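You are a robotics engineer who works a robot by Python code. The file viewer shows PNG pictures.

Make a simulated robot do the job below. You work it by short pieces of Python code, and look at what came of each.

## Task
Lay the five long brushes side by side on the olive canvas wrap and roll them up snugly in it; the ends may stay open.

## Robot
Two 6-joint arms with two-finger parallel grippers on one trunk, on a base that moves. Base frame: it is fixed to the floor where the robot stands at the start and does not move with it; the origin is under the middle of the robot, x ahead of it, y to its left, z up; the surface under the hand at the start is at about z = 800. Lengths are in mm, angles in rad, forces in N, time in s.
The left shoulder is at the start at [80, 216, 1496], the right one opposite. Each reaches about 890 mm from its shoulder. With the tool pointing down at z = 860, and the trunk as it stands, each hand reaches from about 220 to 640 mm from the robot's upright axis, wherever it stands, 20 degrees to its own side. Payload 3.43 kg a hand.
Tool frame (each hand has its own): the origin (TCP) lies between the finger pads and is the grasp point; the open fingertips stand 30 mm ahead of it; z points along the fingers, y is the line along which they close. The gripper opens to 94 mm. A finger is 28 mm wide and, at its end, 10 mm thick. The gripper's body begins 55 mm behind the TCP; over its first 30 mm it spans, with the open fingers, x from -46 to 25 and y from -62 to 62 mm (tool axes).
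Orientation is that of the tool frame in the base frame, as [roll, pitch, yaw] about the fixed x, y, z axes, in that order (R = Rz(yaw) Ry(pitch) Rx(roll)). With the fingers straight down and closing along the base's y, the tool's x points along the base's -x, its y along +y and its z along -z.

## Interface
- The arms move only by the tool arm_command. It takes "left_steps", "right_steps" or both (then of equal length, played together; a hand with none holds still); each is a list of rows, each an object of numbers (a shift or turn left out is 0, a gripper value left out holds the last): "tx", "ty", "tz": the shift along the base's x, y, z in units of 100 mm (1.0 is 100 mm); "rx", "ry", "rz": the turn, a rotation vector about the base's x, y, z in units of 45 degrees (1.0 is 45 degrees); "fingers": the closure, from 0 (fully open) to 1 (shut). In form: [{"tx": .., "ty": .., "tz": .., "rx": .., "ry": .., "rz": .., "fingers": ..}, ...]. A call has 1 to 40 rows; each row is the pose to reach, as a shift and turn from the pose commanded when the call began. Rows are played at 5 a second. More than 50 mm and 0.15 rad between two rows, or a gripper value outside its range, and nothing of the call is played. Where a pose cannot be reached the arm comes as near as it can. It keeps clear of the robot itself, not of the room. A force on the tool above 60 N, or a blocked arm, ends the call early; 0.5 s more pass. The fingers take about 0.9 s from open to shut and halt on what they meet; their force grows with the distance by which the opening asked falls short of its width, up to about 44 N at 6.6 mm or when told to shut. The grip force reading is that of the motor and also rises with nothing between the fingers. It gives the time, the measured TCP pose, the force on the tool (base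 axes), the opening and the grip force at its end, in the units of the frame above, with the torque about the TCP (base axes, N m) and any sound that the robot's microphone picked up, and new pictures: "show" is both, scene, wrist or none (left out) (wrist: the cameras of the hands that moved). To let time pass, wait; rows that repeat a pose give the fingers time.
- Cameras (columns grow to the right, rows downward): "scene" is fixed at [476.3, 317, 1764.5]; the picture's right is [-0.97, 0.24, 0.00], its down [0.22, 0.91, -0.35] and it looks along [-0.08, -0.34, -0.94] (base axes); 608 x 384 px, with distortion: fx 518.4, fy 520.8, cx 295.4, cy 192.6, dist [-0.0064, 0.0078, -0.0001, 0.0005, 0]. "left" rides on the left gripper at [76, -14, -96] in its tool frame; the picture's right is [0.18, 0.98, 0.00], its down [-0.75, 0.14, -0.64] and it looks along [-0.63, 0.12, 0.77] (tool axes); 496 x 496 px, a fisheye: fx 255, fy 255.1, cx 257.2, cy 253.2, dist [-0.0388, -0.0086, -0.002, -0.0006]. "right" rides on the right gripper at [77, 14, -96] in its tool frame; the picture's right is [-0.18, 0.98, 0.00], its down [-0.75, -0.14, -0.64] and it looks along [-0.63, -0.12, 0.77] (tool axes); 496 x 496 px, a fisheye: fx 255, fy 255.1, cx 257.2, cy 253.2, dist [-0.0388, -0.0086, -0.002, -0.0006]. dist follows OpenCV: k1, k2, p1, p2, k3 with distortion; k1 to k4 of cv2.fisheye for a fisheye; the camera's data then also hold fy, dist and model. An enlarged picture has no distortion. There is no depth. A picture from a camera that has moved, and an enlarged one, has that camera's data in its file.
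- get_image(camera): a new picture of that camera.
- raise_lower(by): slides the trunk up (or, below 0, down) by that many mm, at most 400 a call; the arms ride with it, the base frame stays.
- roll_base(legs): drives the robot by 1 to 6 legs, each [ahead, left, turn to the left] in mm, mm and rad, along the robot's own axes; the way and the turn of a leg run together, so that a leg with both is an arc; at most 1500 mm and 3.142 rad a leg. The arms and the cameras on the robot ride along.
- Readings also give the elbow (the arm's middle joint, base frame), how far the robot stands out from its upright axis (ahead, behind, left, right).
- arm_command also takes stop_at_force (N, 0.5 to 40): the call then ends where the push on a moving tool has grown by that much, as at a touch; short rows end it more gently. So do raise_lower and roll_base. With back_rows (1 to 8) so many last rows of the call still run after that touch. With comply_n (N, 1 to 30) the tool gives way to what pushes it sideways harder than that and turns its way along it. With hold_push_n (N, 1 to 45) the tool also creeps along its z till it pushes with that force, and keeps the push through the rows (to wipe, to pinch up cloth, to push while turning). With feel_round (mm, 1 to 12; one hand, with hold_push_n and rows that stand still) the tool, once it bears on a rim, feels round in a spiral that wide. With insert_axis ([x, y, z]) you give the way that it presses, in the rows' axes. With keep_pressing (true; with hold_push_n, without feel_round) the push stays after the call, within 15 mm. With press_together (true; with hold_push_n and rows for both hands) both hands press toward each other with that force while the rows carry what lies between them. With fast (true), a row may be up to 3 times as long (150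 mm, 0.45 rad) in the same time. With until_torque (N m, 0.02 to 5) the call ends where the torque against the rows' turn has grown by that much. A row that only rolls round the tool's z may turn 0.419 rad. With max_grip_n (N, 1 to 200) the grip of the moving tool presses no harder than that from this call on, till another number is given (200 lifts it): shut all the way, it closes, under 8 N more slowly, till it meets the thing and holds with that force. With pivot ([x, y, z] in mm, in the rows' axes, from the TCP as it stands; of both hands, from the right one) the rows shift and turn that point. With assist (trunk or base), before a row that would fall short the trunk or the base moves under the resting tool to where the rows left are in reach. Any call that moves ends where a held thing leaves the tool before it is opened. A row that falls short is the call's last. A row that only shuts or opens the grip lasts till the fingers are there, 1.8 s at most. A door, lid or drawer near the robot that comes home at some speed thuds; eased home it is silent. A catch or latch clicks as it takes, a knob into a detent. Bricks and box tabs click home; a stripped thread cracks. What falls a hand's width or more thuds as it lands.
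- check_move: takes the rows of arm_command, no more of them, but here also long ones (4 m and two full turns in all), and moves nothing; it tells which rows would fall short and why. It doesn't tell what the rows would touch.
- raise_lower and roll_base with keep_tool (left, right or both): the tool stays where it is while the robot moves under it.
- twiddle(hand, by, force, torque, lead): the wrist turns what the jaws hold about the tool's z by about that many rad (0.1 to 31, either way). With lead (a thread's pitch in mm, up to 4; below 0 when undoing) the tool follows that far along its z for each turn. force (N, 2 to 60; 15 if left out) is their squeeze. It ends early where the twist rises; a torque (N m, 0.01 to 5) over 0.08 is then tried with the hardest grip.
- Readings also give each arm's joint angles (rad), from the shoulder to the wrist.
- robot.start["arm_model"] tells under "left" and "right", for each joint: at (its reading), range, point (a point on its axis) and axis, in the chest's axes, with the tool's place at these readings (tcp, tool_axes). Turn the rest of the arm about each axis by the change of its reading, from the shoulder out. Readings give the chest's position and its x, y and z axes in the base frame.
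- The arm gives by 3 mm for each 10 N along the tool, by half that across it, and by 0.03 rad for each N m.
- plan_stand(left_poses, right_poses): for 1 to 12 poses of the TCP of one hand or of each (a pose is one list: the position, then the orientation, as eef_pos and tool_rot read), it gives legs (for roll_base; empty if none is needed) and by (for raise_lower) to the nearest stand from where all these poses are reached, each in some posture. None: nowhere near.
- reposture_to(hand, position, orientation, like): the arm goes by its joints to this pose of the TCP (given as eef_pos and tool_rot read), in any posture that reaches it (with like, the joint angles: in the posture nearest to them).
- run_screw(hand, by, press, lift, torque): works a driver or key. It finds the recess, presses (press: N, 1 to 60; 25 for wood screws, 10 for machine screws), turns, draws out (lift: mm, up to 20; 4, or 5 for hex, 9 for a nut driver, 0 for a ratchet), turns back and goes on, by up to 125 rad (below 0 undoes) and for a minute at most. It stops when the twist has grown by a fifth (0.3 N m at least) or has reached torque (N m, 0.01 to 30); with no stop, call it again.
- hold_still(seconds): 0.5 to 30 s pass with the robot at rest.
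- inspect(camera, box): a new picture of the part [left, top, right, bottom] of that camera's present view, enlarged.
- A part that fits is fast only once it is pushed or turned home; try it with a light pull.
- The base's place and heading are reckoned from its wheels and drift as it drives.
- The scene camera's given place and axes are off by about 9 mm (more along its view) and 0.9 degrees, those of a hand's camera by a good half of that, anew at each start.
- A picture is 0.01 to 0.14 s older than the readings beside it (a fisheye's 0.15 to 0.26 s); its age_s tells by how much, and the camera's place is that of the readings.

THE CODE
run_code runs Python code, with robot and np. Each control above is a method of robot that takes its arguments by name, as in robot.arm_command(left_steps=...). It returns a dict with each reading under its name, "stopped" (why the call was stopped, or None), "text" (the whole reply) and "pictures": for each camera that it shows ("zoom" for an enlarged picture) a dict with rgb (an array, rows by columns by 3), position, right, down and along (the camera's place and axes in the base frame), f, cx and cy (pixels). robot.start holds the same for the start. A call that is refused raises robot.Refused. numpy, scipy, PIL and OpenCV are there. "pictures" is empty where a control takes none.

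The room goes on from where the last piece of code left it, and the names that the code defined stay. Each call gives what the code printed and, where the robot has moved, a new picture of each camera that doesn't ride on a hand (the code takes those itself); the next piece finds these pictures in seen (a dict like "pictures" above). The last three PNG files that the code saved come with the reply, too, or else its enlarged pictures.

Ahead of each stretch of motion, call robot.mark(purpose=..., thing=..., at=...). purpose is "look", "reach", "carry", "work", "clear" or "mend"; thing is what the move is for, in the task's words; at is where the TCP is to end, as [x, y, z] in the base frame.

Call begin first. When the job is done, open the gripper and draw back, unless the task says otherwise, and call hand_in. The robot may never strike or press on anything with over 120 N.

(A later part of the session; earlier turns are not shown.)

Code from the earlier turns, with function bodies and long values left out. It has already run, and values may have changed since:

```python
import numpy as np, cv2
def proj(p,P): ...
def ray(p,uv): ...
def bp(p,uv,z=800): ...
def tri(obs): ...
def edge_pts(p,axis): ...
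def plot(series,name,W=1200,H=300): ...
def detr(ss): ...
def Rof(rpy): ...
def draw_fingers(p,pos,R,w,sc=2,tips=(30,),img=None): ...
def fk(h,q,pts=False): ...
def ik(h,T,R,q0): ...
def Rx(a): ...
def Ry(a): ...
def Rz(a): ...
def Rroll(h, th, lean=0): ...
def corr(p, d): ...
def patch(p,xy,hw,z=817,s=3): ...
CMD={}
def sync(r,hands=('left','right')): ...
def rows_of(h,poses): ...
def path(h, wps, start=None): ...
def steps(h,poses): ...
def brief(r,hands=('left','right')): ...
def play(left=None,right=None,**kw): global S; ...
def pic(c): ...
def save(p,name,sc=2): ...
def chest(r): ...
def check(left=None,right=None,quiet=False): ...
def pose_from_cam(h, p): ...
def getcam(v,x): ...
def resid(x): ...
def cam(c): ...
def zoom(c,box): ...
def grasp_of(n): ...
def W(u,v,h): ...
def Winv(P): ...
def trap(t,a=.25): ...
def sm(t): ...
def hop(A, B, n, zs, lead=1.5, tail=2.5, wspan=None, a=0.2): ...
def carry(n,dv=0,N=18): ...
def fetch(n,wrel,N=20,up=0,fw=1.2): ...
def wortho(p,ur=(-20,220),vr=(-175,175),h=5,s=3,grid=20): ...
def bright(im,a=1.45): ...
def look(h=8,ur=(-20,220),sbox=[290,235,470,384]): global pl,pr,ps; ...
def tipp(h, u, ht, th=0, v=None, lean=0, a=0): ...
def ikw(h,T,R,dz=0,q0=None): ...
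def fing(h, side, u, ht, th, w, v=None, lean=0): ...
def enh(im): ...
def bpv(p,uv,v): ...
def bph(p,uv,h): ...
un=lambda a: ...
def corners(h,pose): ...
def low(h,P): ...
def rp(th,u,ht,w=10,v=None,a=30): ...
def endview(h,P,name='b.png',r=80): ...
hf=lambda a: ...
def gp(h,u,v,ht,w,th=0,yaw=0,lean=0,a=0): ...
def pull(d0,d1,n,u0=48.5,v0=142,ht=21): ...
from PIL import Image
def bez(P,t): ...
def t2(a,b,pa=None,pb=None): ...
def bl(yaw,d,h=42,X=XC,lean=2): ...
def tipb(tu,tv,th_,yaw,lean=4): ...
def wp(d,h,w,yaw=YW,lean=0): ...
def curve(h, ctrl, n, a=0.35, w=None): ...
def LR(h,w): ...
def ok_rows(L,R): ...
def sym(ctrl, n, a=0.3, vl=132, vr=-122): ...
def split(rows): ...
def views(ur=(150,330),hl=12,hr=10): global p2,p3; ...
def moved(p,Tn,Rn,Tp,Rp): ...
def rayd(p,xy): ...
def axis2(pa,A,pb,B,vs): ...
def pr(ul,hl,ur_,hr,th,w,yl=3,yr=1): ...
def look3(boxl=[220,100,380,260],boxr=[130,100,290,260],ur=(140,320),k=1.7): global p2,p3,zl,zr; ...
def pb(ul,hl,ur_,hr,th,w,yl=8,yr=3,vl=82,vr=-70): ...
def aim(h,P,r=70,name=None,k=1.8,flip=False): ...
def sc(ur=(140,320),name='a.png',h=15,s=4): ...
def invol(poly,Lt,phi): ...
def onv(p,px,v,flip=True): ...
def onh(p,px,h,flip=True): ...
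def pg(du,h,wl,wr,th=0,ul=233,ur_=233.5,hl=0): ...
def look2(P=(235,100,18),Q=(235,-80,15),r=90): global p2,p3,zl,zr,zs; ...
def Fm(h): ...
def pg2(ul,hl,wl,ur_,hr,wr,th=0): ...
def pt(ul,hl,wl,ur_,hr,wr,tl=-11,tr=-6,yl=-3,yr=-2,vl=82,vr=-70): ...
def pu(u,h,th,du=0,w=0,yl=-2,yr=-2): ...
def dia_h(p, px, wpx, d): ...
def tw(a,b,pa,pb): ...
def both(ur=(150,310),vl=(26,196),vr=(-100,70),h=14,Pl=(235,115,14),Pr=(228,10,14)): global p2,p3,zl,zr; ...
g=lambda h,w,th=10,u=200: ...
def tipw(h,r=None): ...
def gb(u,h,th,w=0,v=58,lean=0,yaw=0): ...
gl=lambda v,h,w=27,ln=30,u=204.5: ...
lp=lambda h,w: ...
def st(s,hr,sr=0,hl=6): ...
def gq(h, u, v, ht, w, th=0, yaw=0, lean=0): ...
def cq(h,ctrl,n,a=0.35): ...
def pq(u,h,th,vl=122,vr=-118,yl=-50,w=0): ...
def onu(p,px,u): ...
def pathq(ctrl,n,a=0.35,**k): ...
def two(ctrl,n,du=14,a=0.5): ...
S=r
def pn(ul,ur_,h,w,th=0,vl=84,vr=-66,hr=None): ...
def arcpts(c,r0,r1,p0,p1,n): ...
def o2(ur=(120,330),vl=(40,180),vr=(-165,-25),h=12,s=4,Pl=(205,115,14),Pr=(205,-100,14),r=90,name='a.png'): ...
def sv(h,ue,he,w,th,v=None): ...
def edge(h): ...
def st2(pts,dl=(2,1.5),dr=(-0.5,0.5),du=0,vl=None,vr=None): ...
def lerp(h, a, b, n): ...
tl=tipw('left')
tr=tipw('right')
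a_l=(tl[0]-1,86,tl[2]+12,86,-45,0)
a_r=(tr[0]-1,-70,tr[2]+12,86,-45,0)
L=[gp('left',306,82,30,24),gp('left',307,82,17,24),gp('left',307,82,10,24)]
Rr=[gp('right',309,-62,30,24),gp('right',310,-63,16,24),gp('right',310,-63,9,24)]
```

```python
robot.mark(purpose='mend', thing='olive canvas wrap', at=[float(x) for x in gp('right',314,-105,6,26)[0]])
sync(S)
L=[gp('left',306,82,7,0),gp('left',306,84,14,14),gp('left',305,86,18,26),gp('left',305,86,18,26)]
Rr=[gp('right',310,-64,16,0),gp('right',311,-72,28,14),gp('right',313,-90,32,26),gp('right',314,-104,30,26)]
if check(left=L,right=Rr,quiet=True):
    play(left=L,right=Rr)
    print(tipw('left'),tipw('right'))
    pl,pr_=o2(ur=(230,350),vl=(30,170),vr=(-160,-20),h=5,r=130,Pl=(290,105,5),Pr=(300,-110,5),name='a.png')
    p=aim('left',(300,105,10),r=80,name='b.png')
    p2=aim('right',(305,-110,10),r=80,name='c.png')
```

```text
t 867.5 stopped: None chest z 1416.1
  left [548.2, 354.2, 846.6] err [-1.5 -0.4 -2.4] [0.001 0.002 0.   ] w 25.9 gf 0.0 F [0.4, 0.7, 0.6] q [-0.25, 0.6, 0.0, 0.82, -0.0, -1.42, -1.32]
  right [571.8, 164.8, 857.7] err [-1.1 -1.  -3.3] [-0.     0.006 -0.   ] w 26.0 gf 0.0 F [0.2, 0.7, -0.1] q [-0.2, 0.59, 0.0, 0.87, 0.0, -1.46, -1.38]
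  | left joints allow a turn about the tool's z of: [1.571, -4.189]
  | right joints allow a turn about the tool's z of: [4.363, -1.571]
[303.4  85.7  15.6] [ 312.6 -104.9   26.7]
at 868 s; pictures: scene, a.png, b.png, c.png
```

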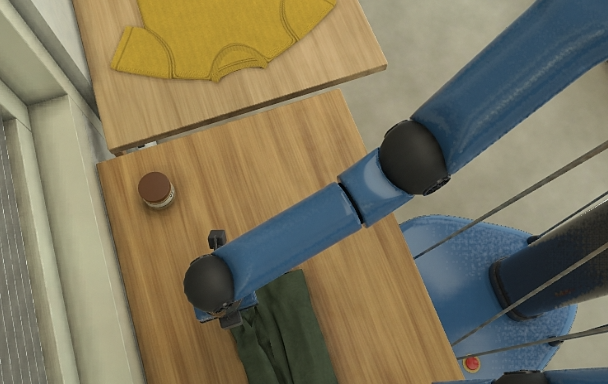

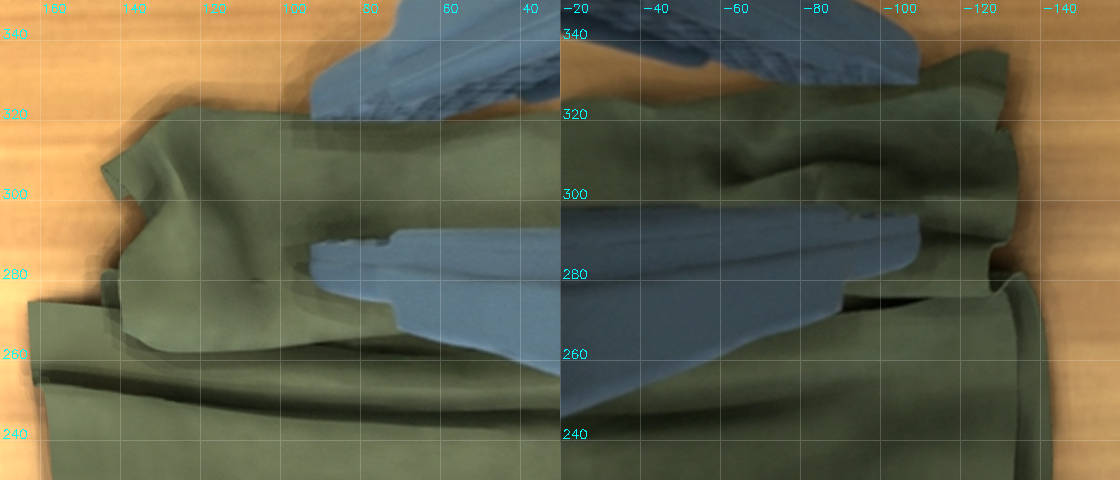

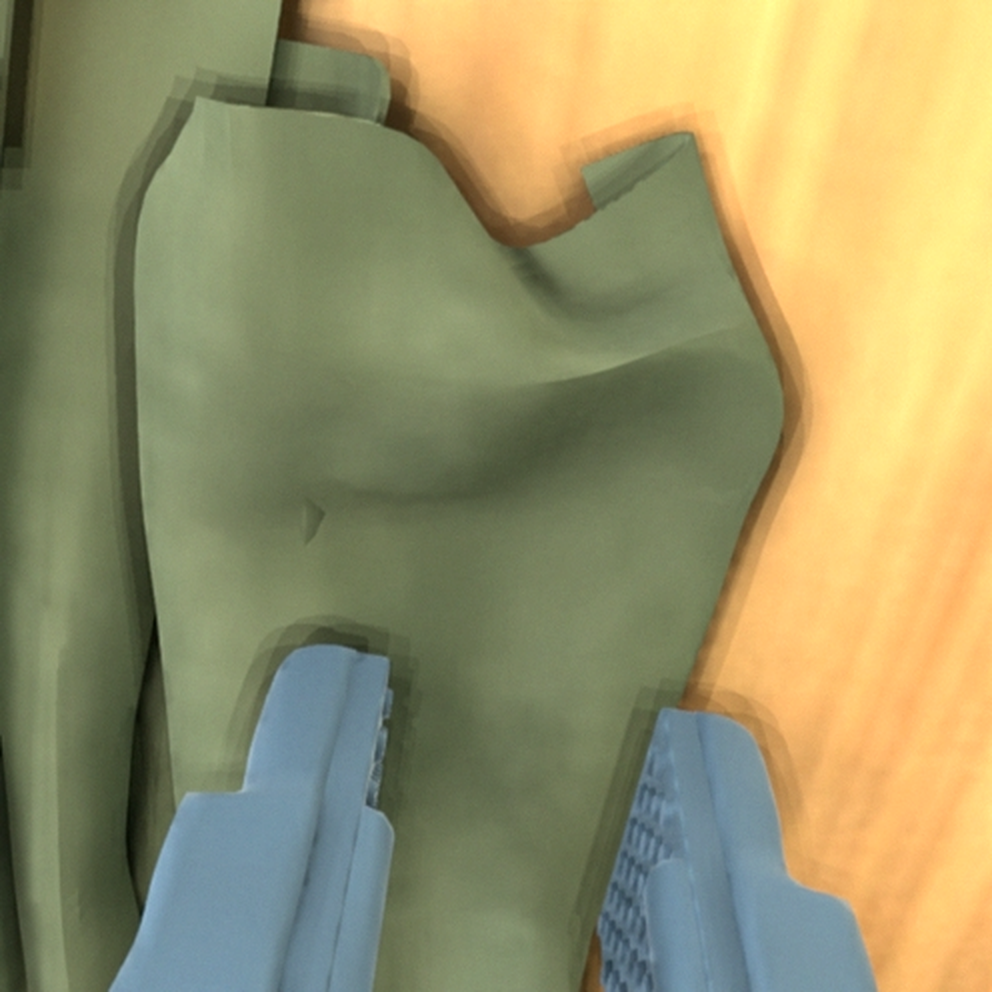

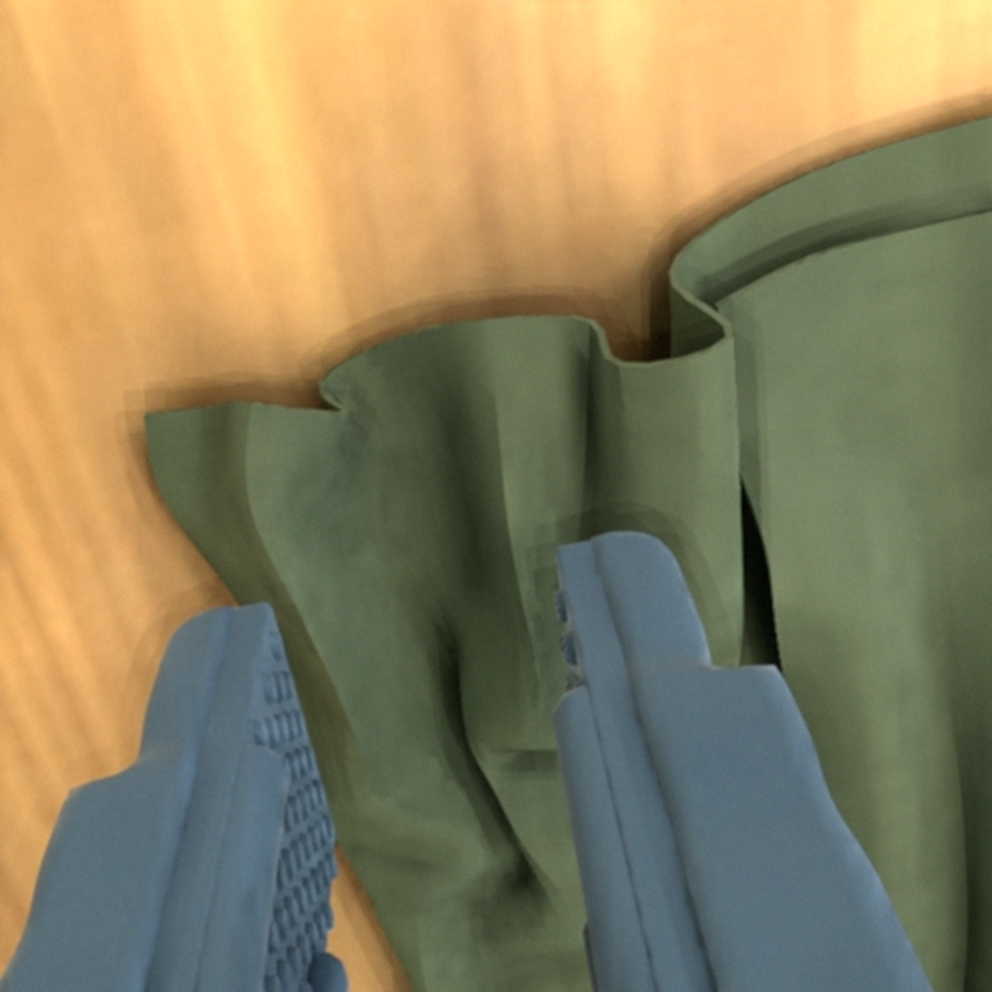

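```python
L=[gp('left',306,86,11,23),gp('left',306,86,6,23),gp('left',306,86,3.5,23),gp('left',306,86,3.5,23)]
Rr=[gp('right',318,-104,20,24),gp('right',319,-104,11,23),gp('right',319,-104,6,23),gp('right',319,-104,5,23)]
if check(left=L,right=Rr,quiet=True):
    play(left=L,right=Rr)
    print(tipw('left'),tipw('right'))
    l=CMD['left']; r=CMD['right']
    play(left=[[l[0].copy(),l[1],w] for w in (23,23,23,0)],right=[[r[0].copy(),r[1],w] for w in (23,23,23,0)],hold_push_n=5)
    print(tipw('left'),tipw('right'))
    p=aim('left',(300,105,10),r=80,name='b.png')
    p2=aim('right',(310,-115,10),r=80,name='c.png')
```

```text
t 868.8 stopped: None chest z 1416.1
  left [550.5, 353.7, 832.4] err [-0.2 -1.  -2.1] [0.001 0.002 0.   ] w 22.9 gf 0.1 F [1.3, -0.9, 0.2] q [-0.25, 0.63, 0.0, 0.72, -0.0, -1.35, -1.32]
  right [577.1, 167.1, 832.2] err [-0.8  0.9 -3.8] [-0.     0.006 -0.   ] w 22.5 gf 0.1 F [0.1, 0.1, 0.3] q [-0.2, 0.66, 0.0, 0.66, 0.0, -1.32, -1.38]
  | left joints allow a turn about the tool's z of: [1.571, -4.189]
  | right joints allow a turn about the tool's z of: [4.363, -1.571]
[305.7  85.    1.4] [ 318.1 -103.1    1.2]
t 871.1 stopped: None chest z 1415.4
  left [550.4, 353.5, 831.9] err [-0.3 -1.2 -2.6] [ 0.001 -0.001  0.   ] w 1.6 gf 44.2 F [-0.1, 0.1, 3.5] q [-0.25, 0.63, 0.0, 0.7, -0.0, -1.34, -1.32]
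  right [577.2, 166.8, 830.1] err [-0.7  0.6 -5.9] [0.001 0.002 0.001] w 2.2 gf 43.5 F [-1.2, 0.9, 4.7] q [-0.19, 0.67, 0.0, 0.64, 0.0, -1.31, -1.38]
  | left joints allow a turn about the tool's z of: [1.571, -4.189]
  | right joints allow a turn about the tool's z of: [4.363, -1.571]
[305.6  84.9   0.9] [ 318.3 -103.3   -0.9]
at 871 s; pictures: scene, b.png, c.png
```

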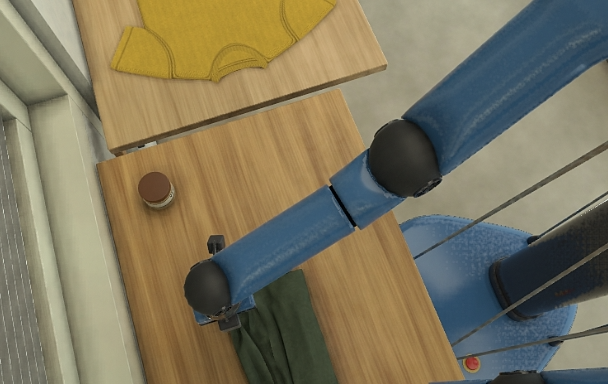

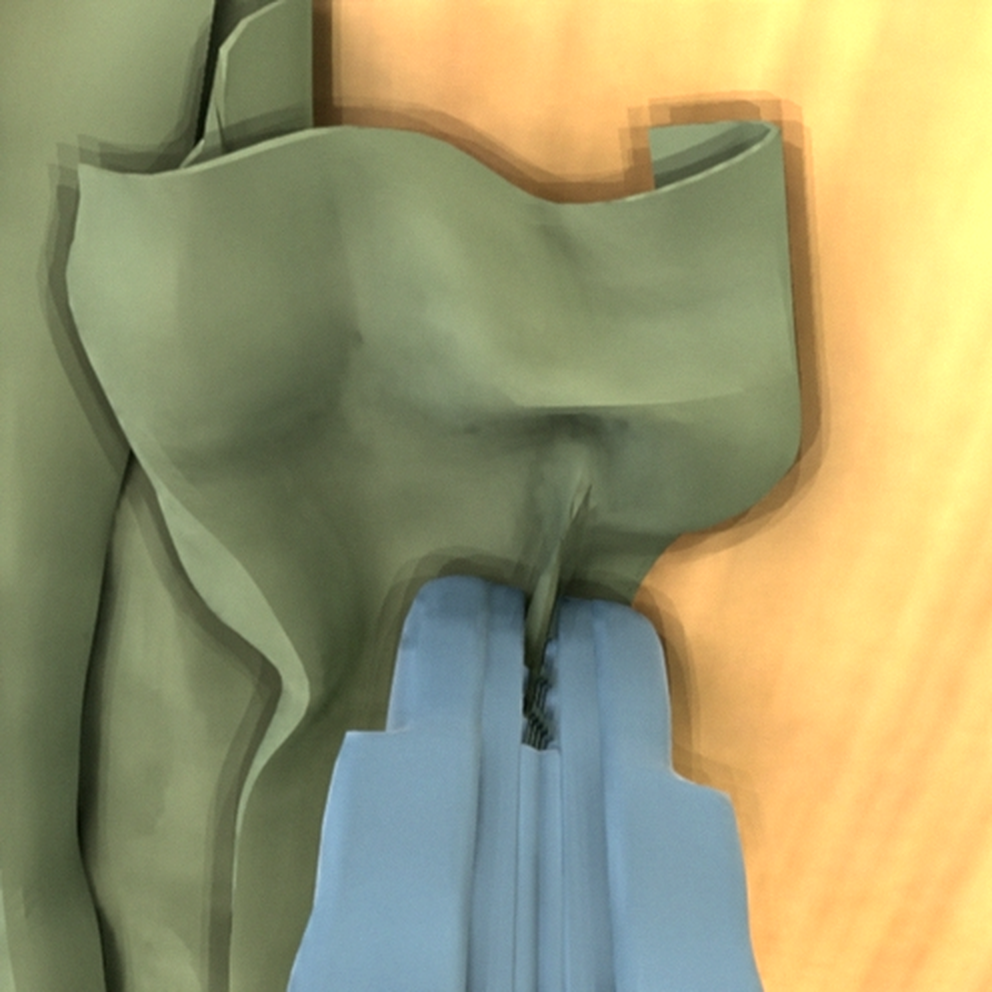

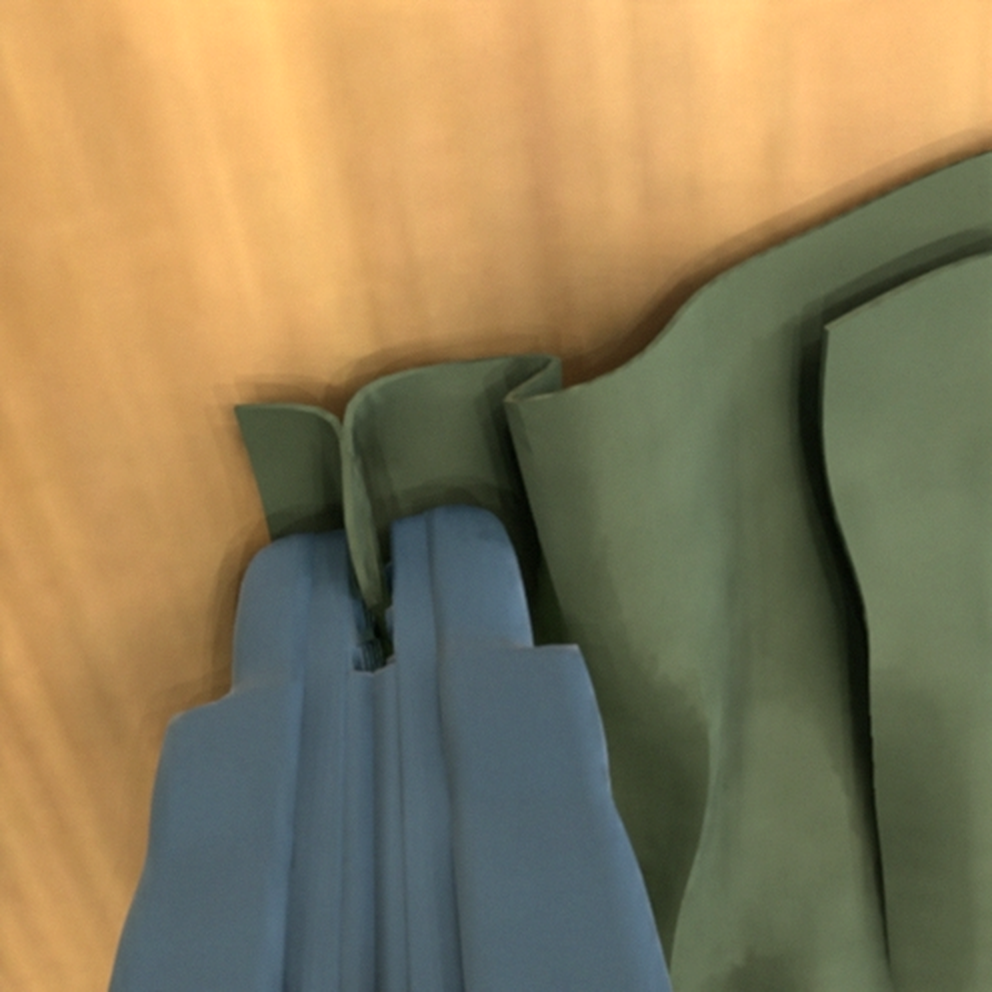

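```python
sync(S)
for h in ('left','right'): CMD[h][2]=0
def pa(ul,ur,hl,hr,th=0,w=0,vl=85,vr=-104):
    return gp('left',ul,vl,hl,w,th=th),gp('right',ur,vr,hr,w,th=th)
seq=[pa(306,318,10,10),pa(305,315,24,24),pa(303,310,40,40),pa(300,305,55,55),pa(296,298,68,68)]
L=[s[0] for s in seq]; Rr=[s[1] for s in seq]
robot.mark(purpose='work', thing='olive canvas wrap', at=[float(x) for x in L[-1][0]])
if check(left=L,right=Rr,quiet=True):
    play(left=L,right=Rr)
    print(tipw('left'),tipw('right'))
    p=aim('left',(260,115,20),r=120,name='b.png')
    p2=aim('right',(260,-105,20),r=120,name='c.png')
    pl,pr_=o2(ur=(150,330),vl=(30,170),vr=(-160,-20),h=5,r=140,Pl=(240,115,5),Pr=(240,-110,5),name='a.png')
```

```text
t 872.6 stopped: None chest z 1415.8
  left [540.3, 353.7, 896.6] err [-0.5  0.7 -2.4] [0.003 0.003 0.   ] w 1.6 gf 44.3 F [-0.8, -0.4, 0.2] q [-0.26, 0.53, 0.0, 1.09, -0.0, -1.62, -1.31]
  right [555.2, 163.9, 898.7] err [-1.8 -0.7 -0.3] [ 0.001  0.002 -0.   ] w 2.2 gf 43.4 F [-0.5, -1.1, -0.4] q [-0.2, 0.51, 0.0, 1.13, 0.0, -1.64, -1.37]
  | left joints allow a turn about the tool's z of: [1.571, -4.189]
  | right joints allow a turn about the tool's z of: [4.363, -1.571]
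[295.5  85.9  65.6] [ 296.1 -104.6   67.7]
at 873 s; pictures: scene, b.png, c.png, a.png
```

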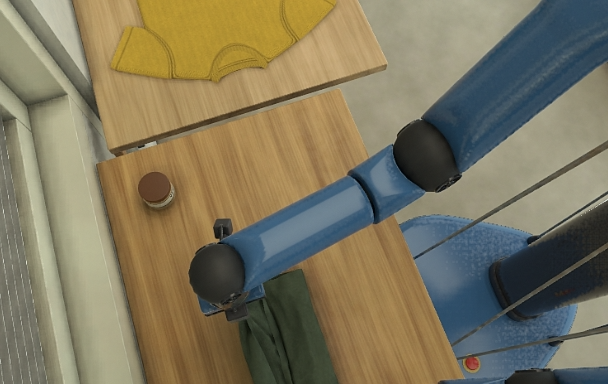

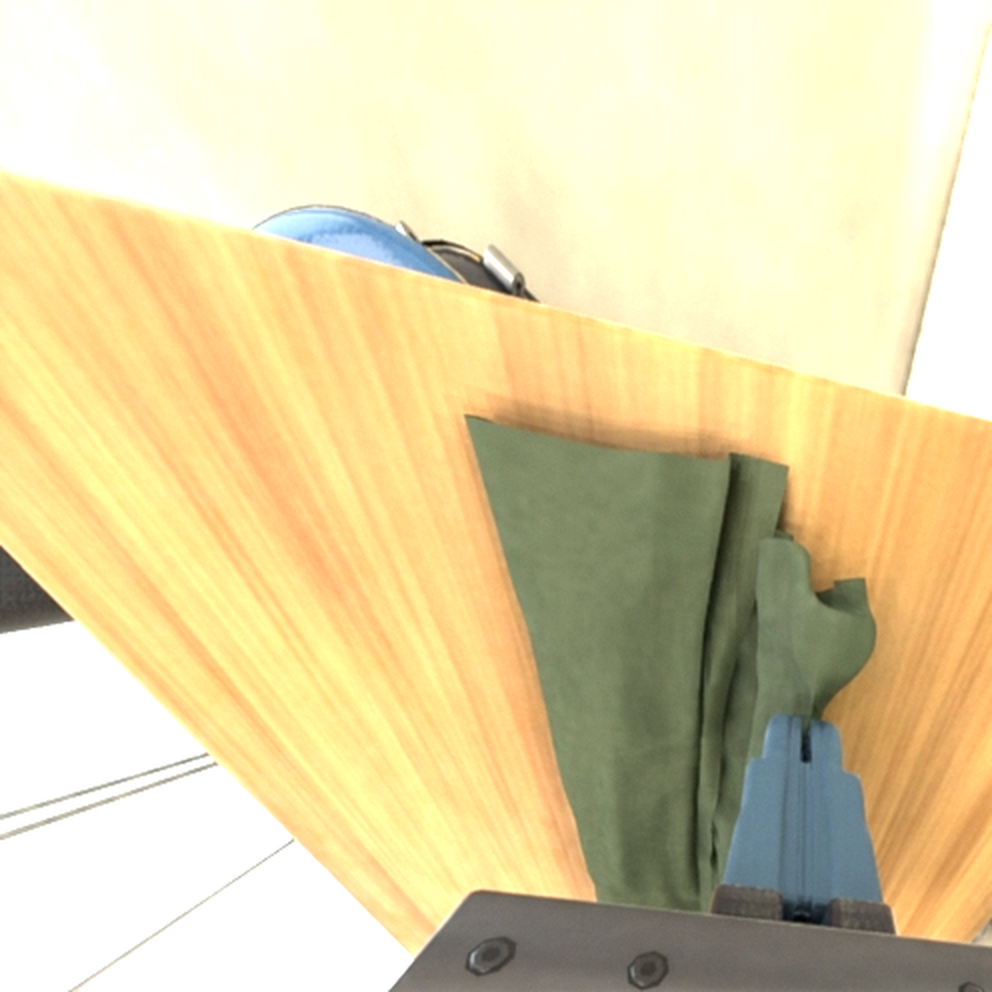

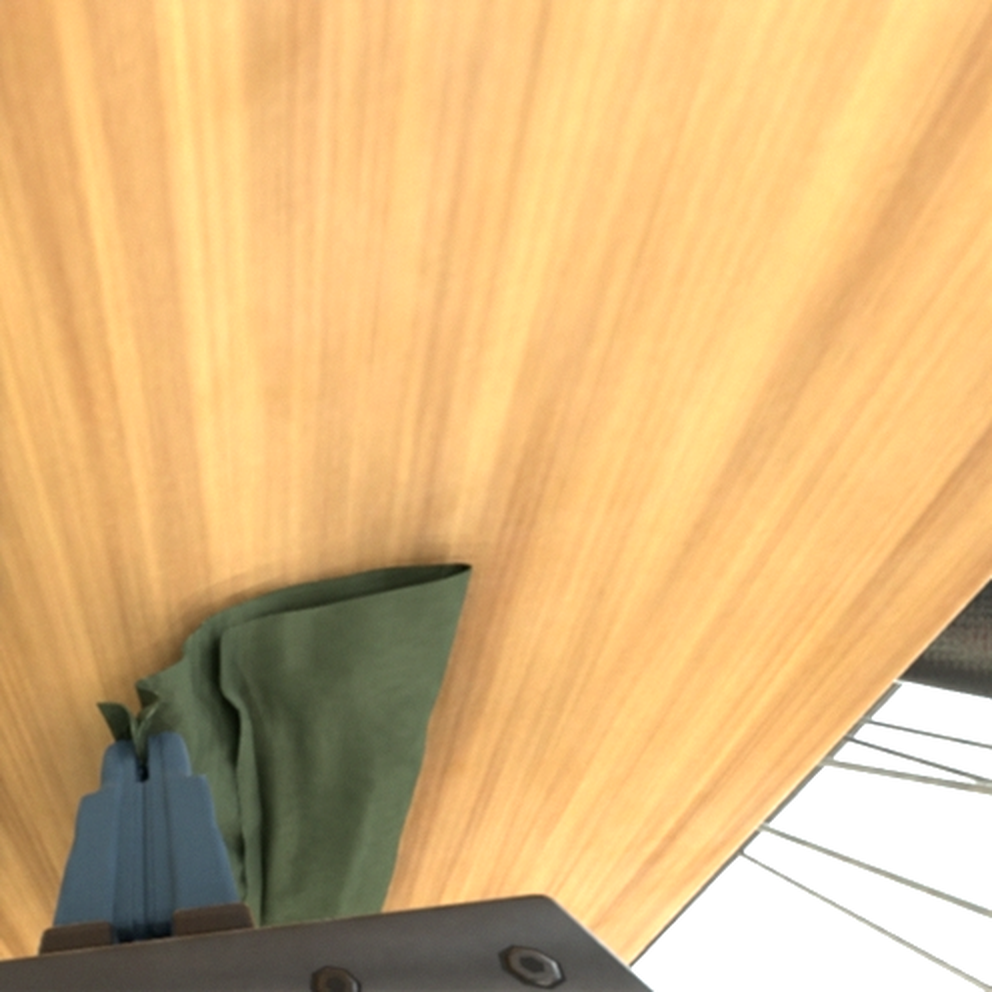

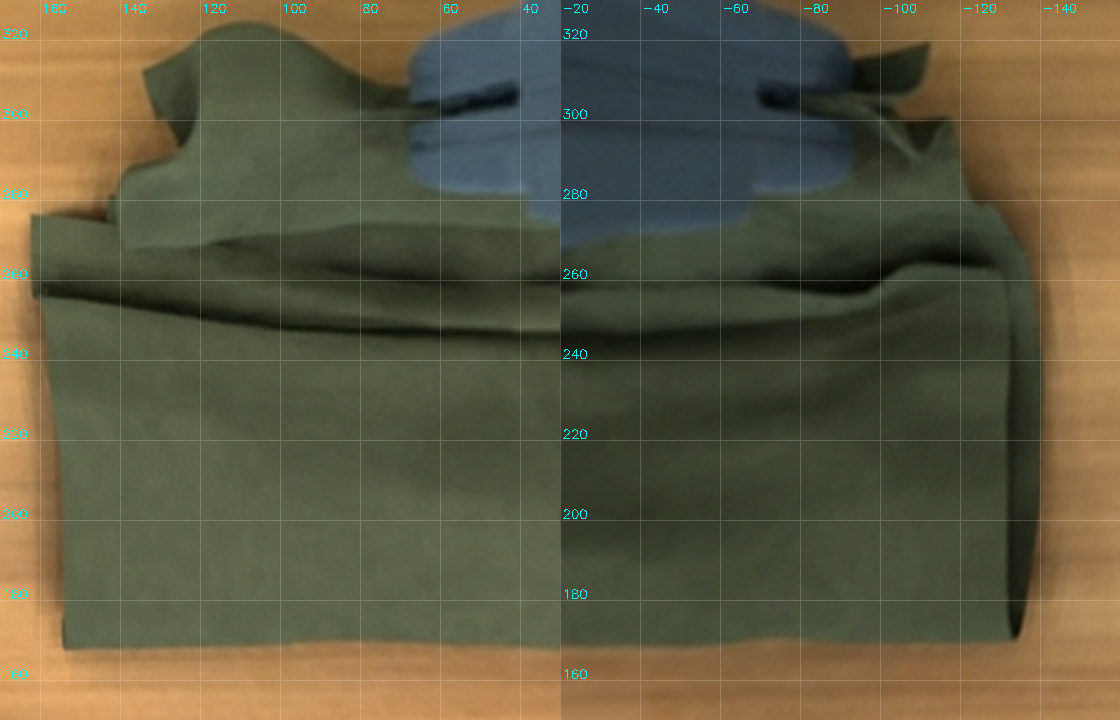

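```python
p=aim('left',(280,120,30),r=55,name='b.png')
p2=aim('right',(275,-112,30),r=55,name='c.png')
z=zoom('scene',[200,270,360,384])
Image.fromarray(bright(z['rgb'])).save('a.png')
```

```text
at 873 s; pictures: b.png, c.png, a.png
```

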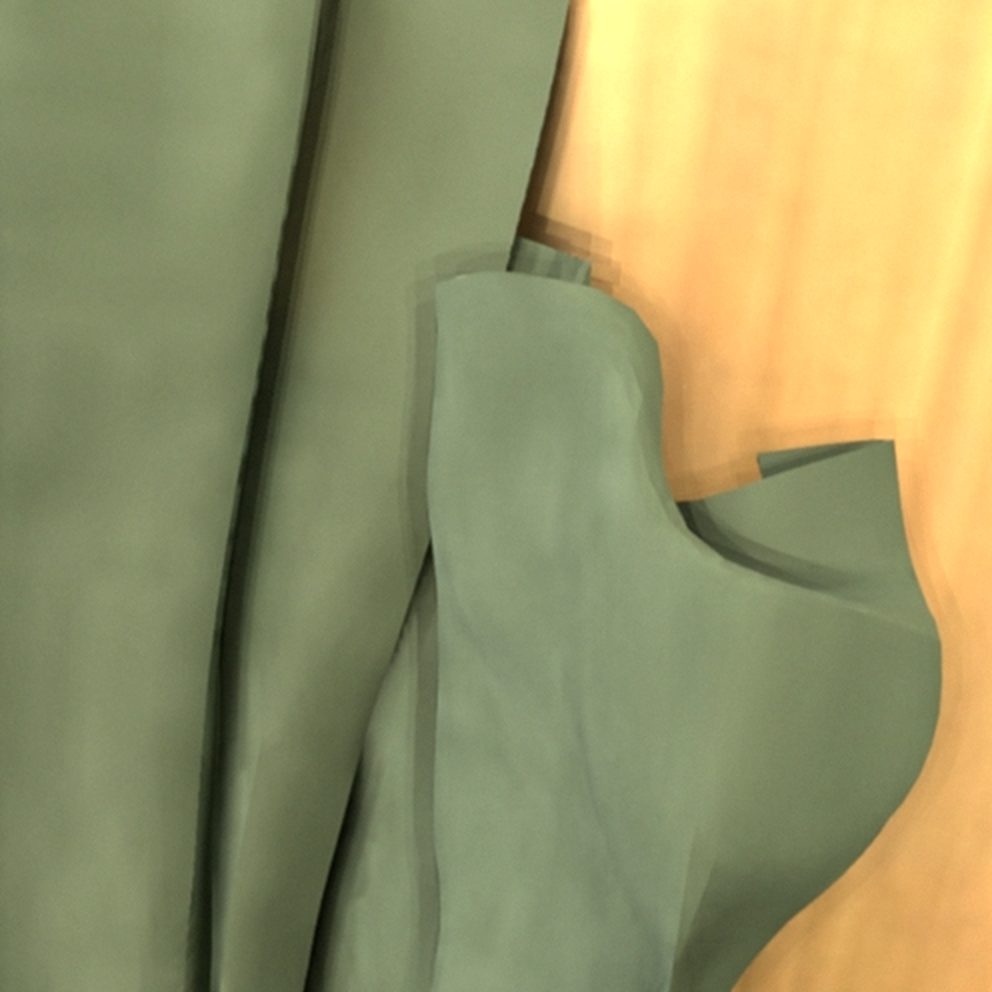

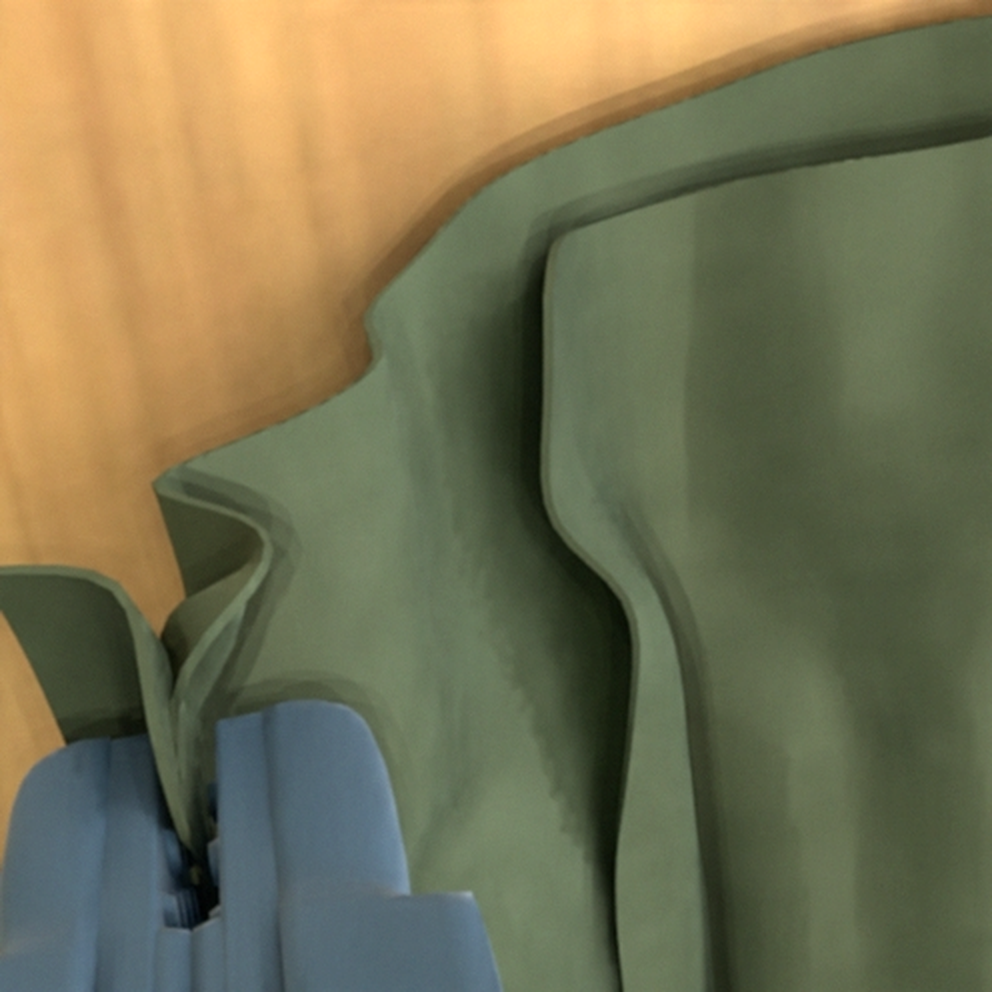

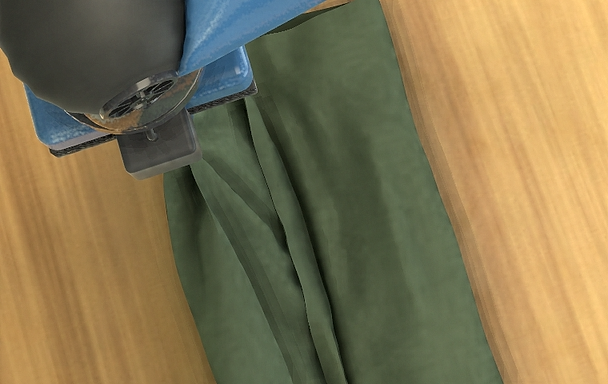

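```python
seq=[pa(294,294,78,73),pa(292,290,88,78),pa(290,286,96,84)]
L=[s[0] for s in seq]; Rr=[s[1] for s in seq]
if check(left=L,right=Rr,quiet=True):
    play(left=L,right=Rr)
    print(tipw('left'),tipw('right'))
    p=aim('left',(255,125,30),r=70,name='b.png')
    p2=aim('right',(250,-112,30),r=70,name='c.png')
    z=zoom('scene',[200,270,360,384])
    Image.fromarray(bright(z['rgb'])).resize((1216,768)).save('a.png')
```

```text
t 874.0 stopped: None chest z 1416.0
  left [535.0, 353.0, 924.4] err [ 0.2  0.5 -2.6] [0.003 0.004 0.   ] w 1.6 gf 44.2 F [0.1, -0.3, -0.1] q [-0.26, 0.51, 0.0, 1.21, -0.0, -1.73, -1.31]
  right [545.1, 162.9, 912.3] err [ 0.1 -0.8 -2.7] [ 0.001  0.002 -0.   ] w 2.2 gf 44.1 F [0.1, -0.5, 0.2] q [-0.2, 0.48, 0.0, 1.24, 0.0, -1.71, -1.37]
  | left joints allow a turn about the tool's z of: [1.571, -4.189]
  | right joints allow a turn about the tool's z of: [4.363, -1.571]
[290.1  85.6  93.4] [ 286.  -104.8   81.3]
at 874 s; pictures: scene, b.png, c.png, a.png
```

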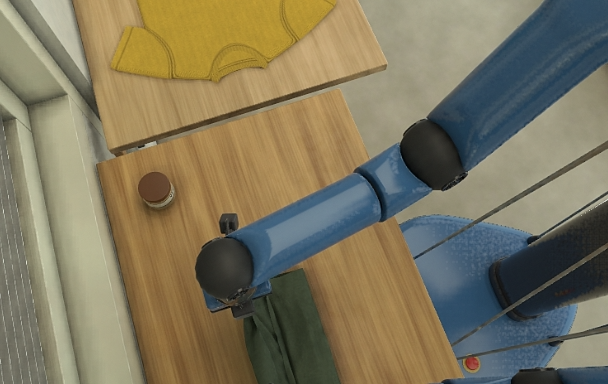

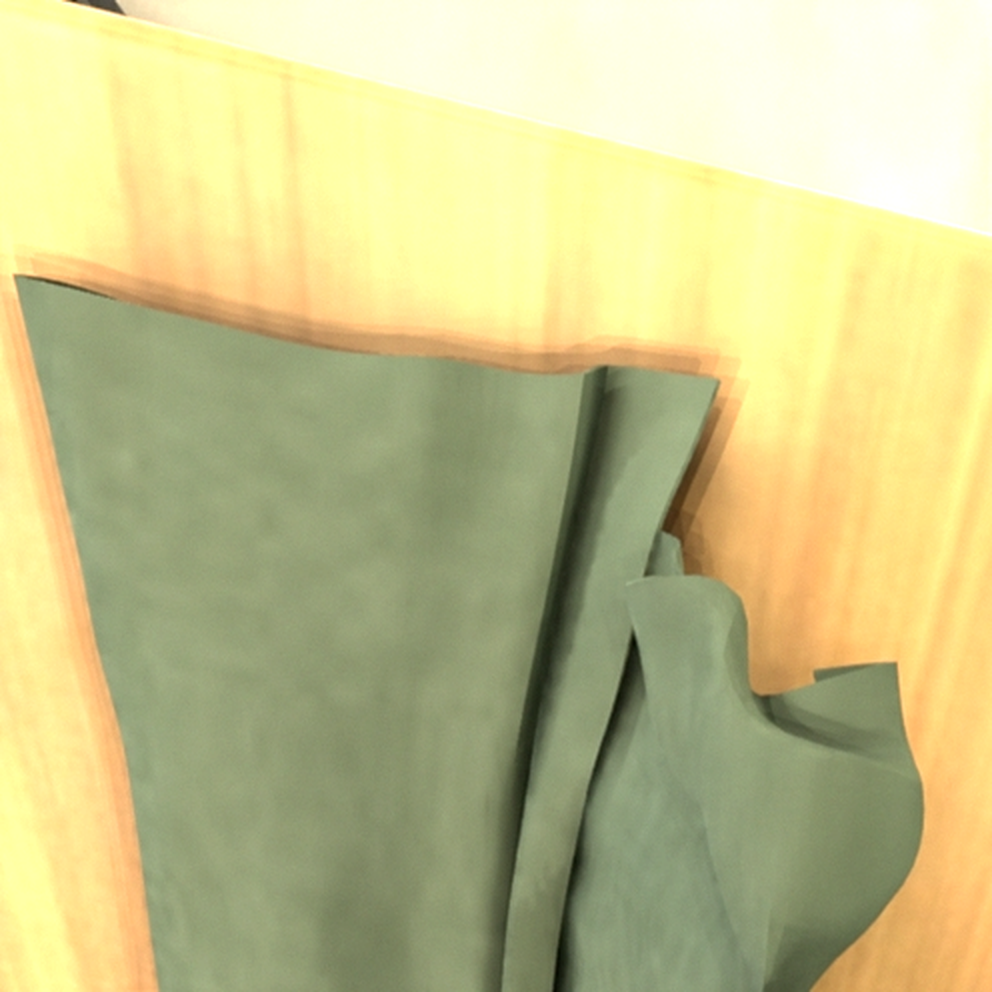

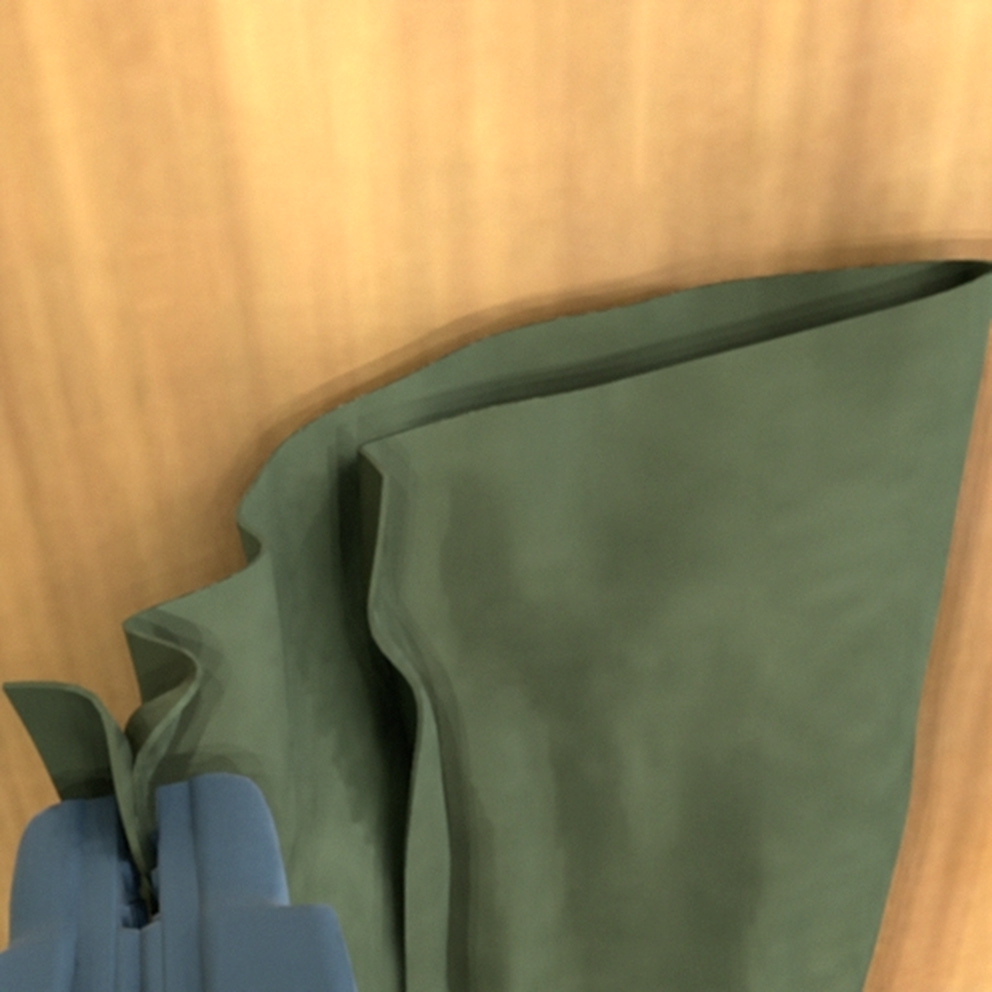

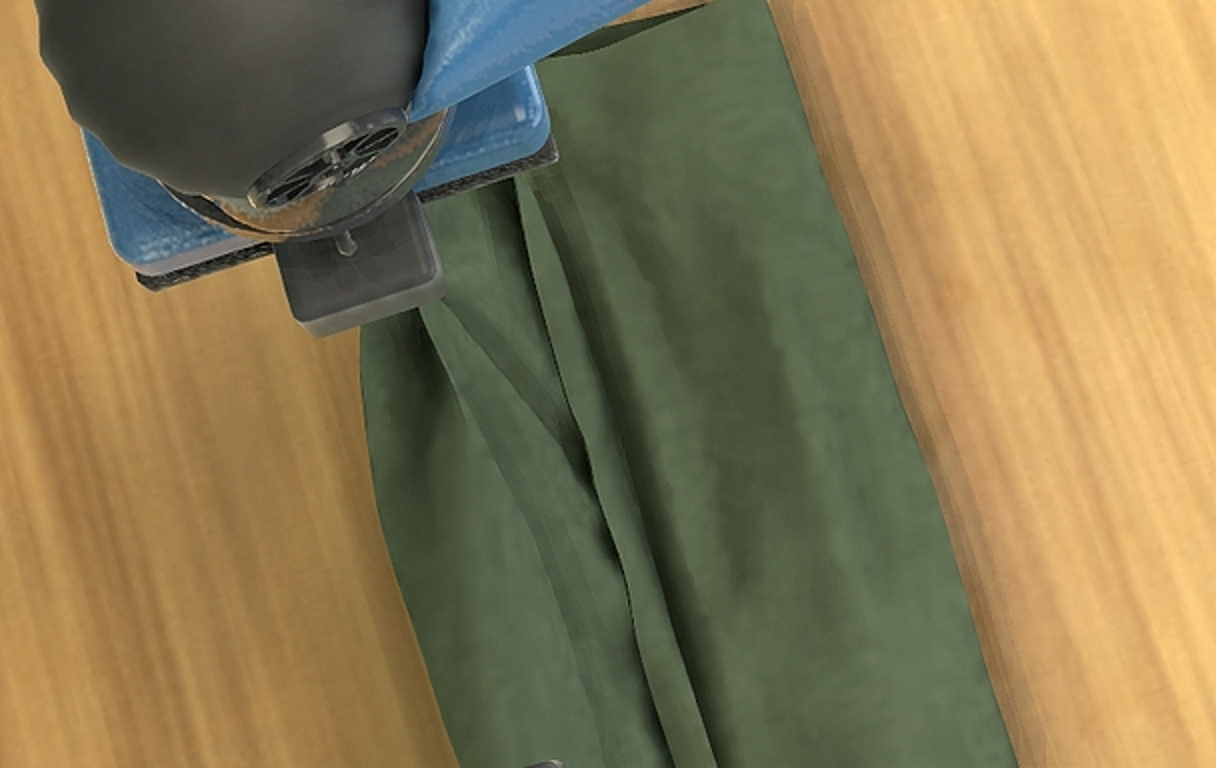

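```python
seq=[]
for i in range(1,9):
    t=i/8; xc=245-23*t; ph=np.radians(64+21*t)
    Ll=348-xc; Lr=343-xc-5*(1-t)
    seq.append(pa(xc+Ll*np.cos(ph),xc+Lr*np.cos(ph),Ll*np.sin(ph)+2.5,Lr*np.sin(ph)+2,th=-20*t))
L=[s[0] for s in seq]; Rr=[s[1] for s in seq]
robot.mark(purpose='work', thing='olive canvas wrap', at=[float(x) for x in L[-1][0]])
def lk(u=215,r=65,hl=25,hr=22):
    p=aim('left',(u,130,hl),r=r,name='b.png')
    p2=aim('right',(u,-115,hr),r=r,name='c.png')
    A=wortho(p,ur=(u-85,u+65),vr=(50,180),h=12,s=4); B=wortho(p2,ur=(u-85,u+65),vr=(-165,-35),h=12,s=4)
    Image.fromarray(bright(np.hstack([A,B]))).save('a.png')
    return p,p2
if check(left=L,right=Rr,quiet=True):
    play(left=L,right=Rr)
    print(tipw('left'),tipw('right'))
    p,p2=lk(205)
```

```text
t 876.5 stopped: None chest z 1416.7
  left [466.3, 350.6, 953.2] err [-1.4  3.1 -4. ] [0.009 0.004 0.002] w 1.6 gf 43.6 F [0.1, 0.2, -0.2] q [-0.35, 0.14, 0.0, 1.81, -0.12, -1.63, -1.25]
  right [480.4, 156.6, 951.5] err [-1.1 -2.4 -0.2] [ 0.001  0.004 -0.003] w 2.2 gf 43.5 F [-1.1, 1.0, -0.4] q [-0.27, 0.12, 0.0, 1.83, -0.09, -1.62, -1.31]
  | left joints allow a turn about the tool's z of: [1.745, -4.189]
  | right joints allow a turn about the tool's z of: [4.189, -1.571]
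[231.7  88.5 124. ] [ 231.2 -106.3  122.3]
at 878 s; pictures: scene, b.png, c.png, a.png
```

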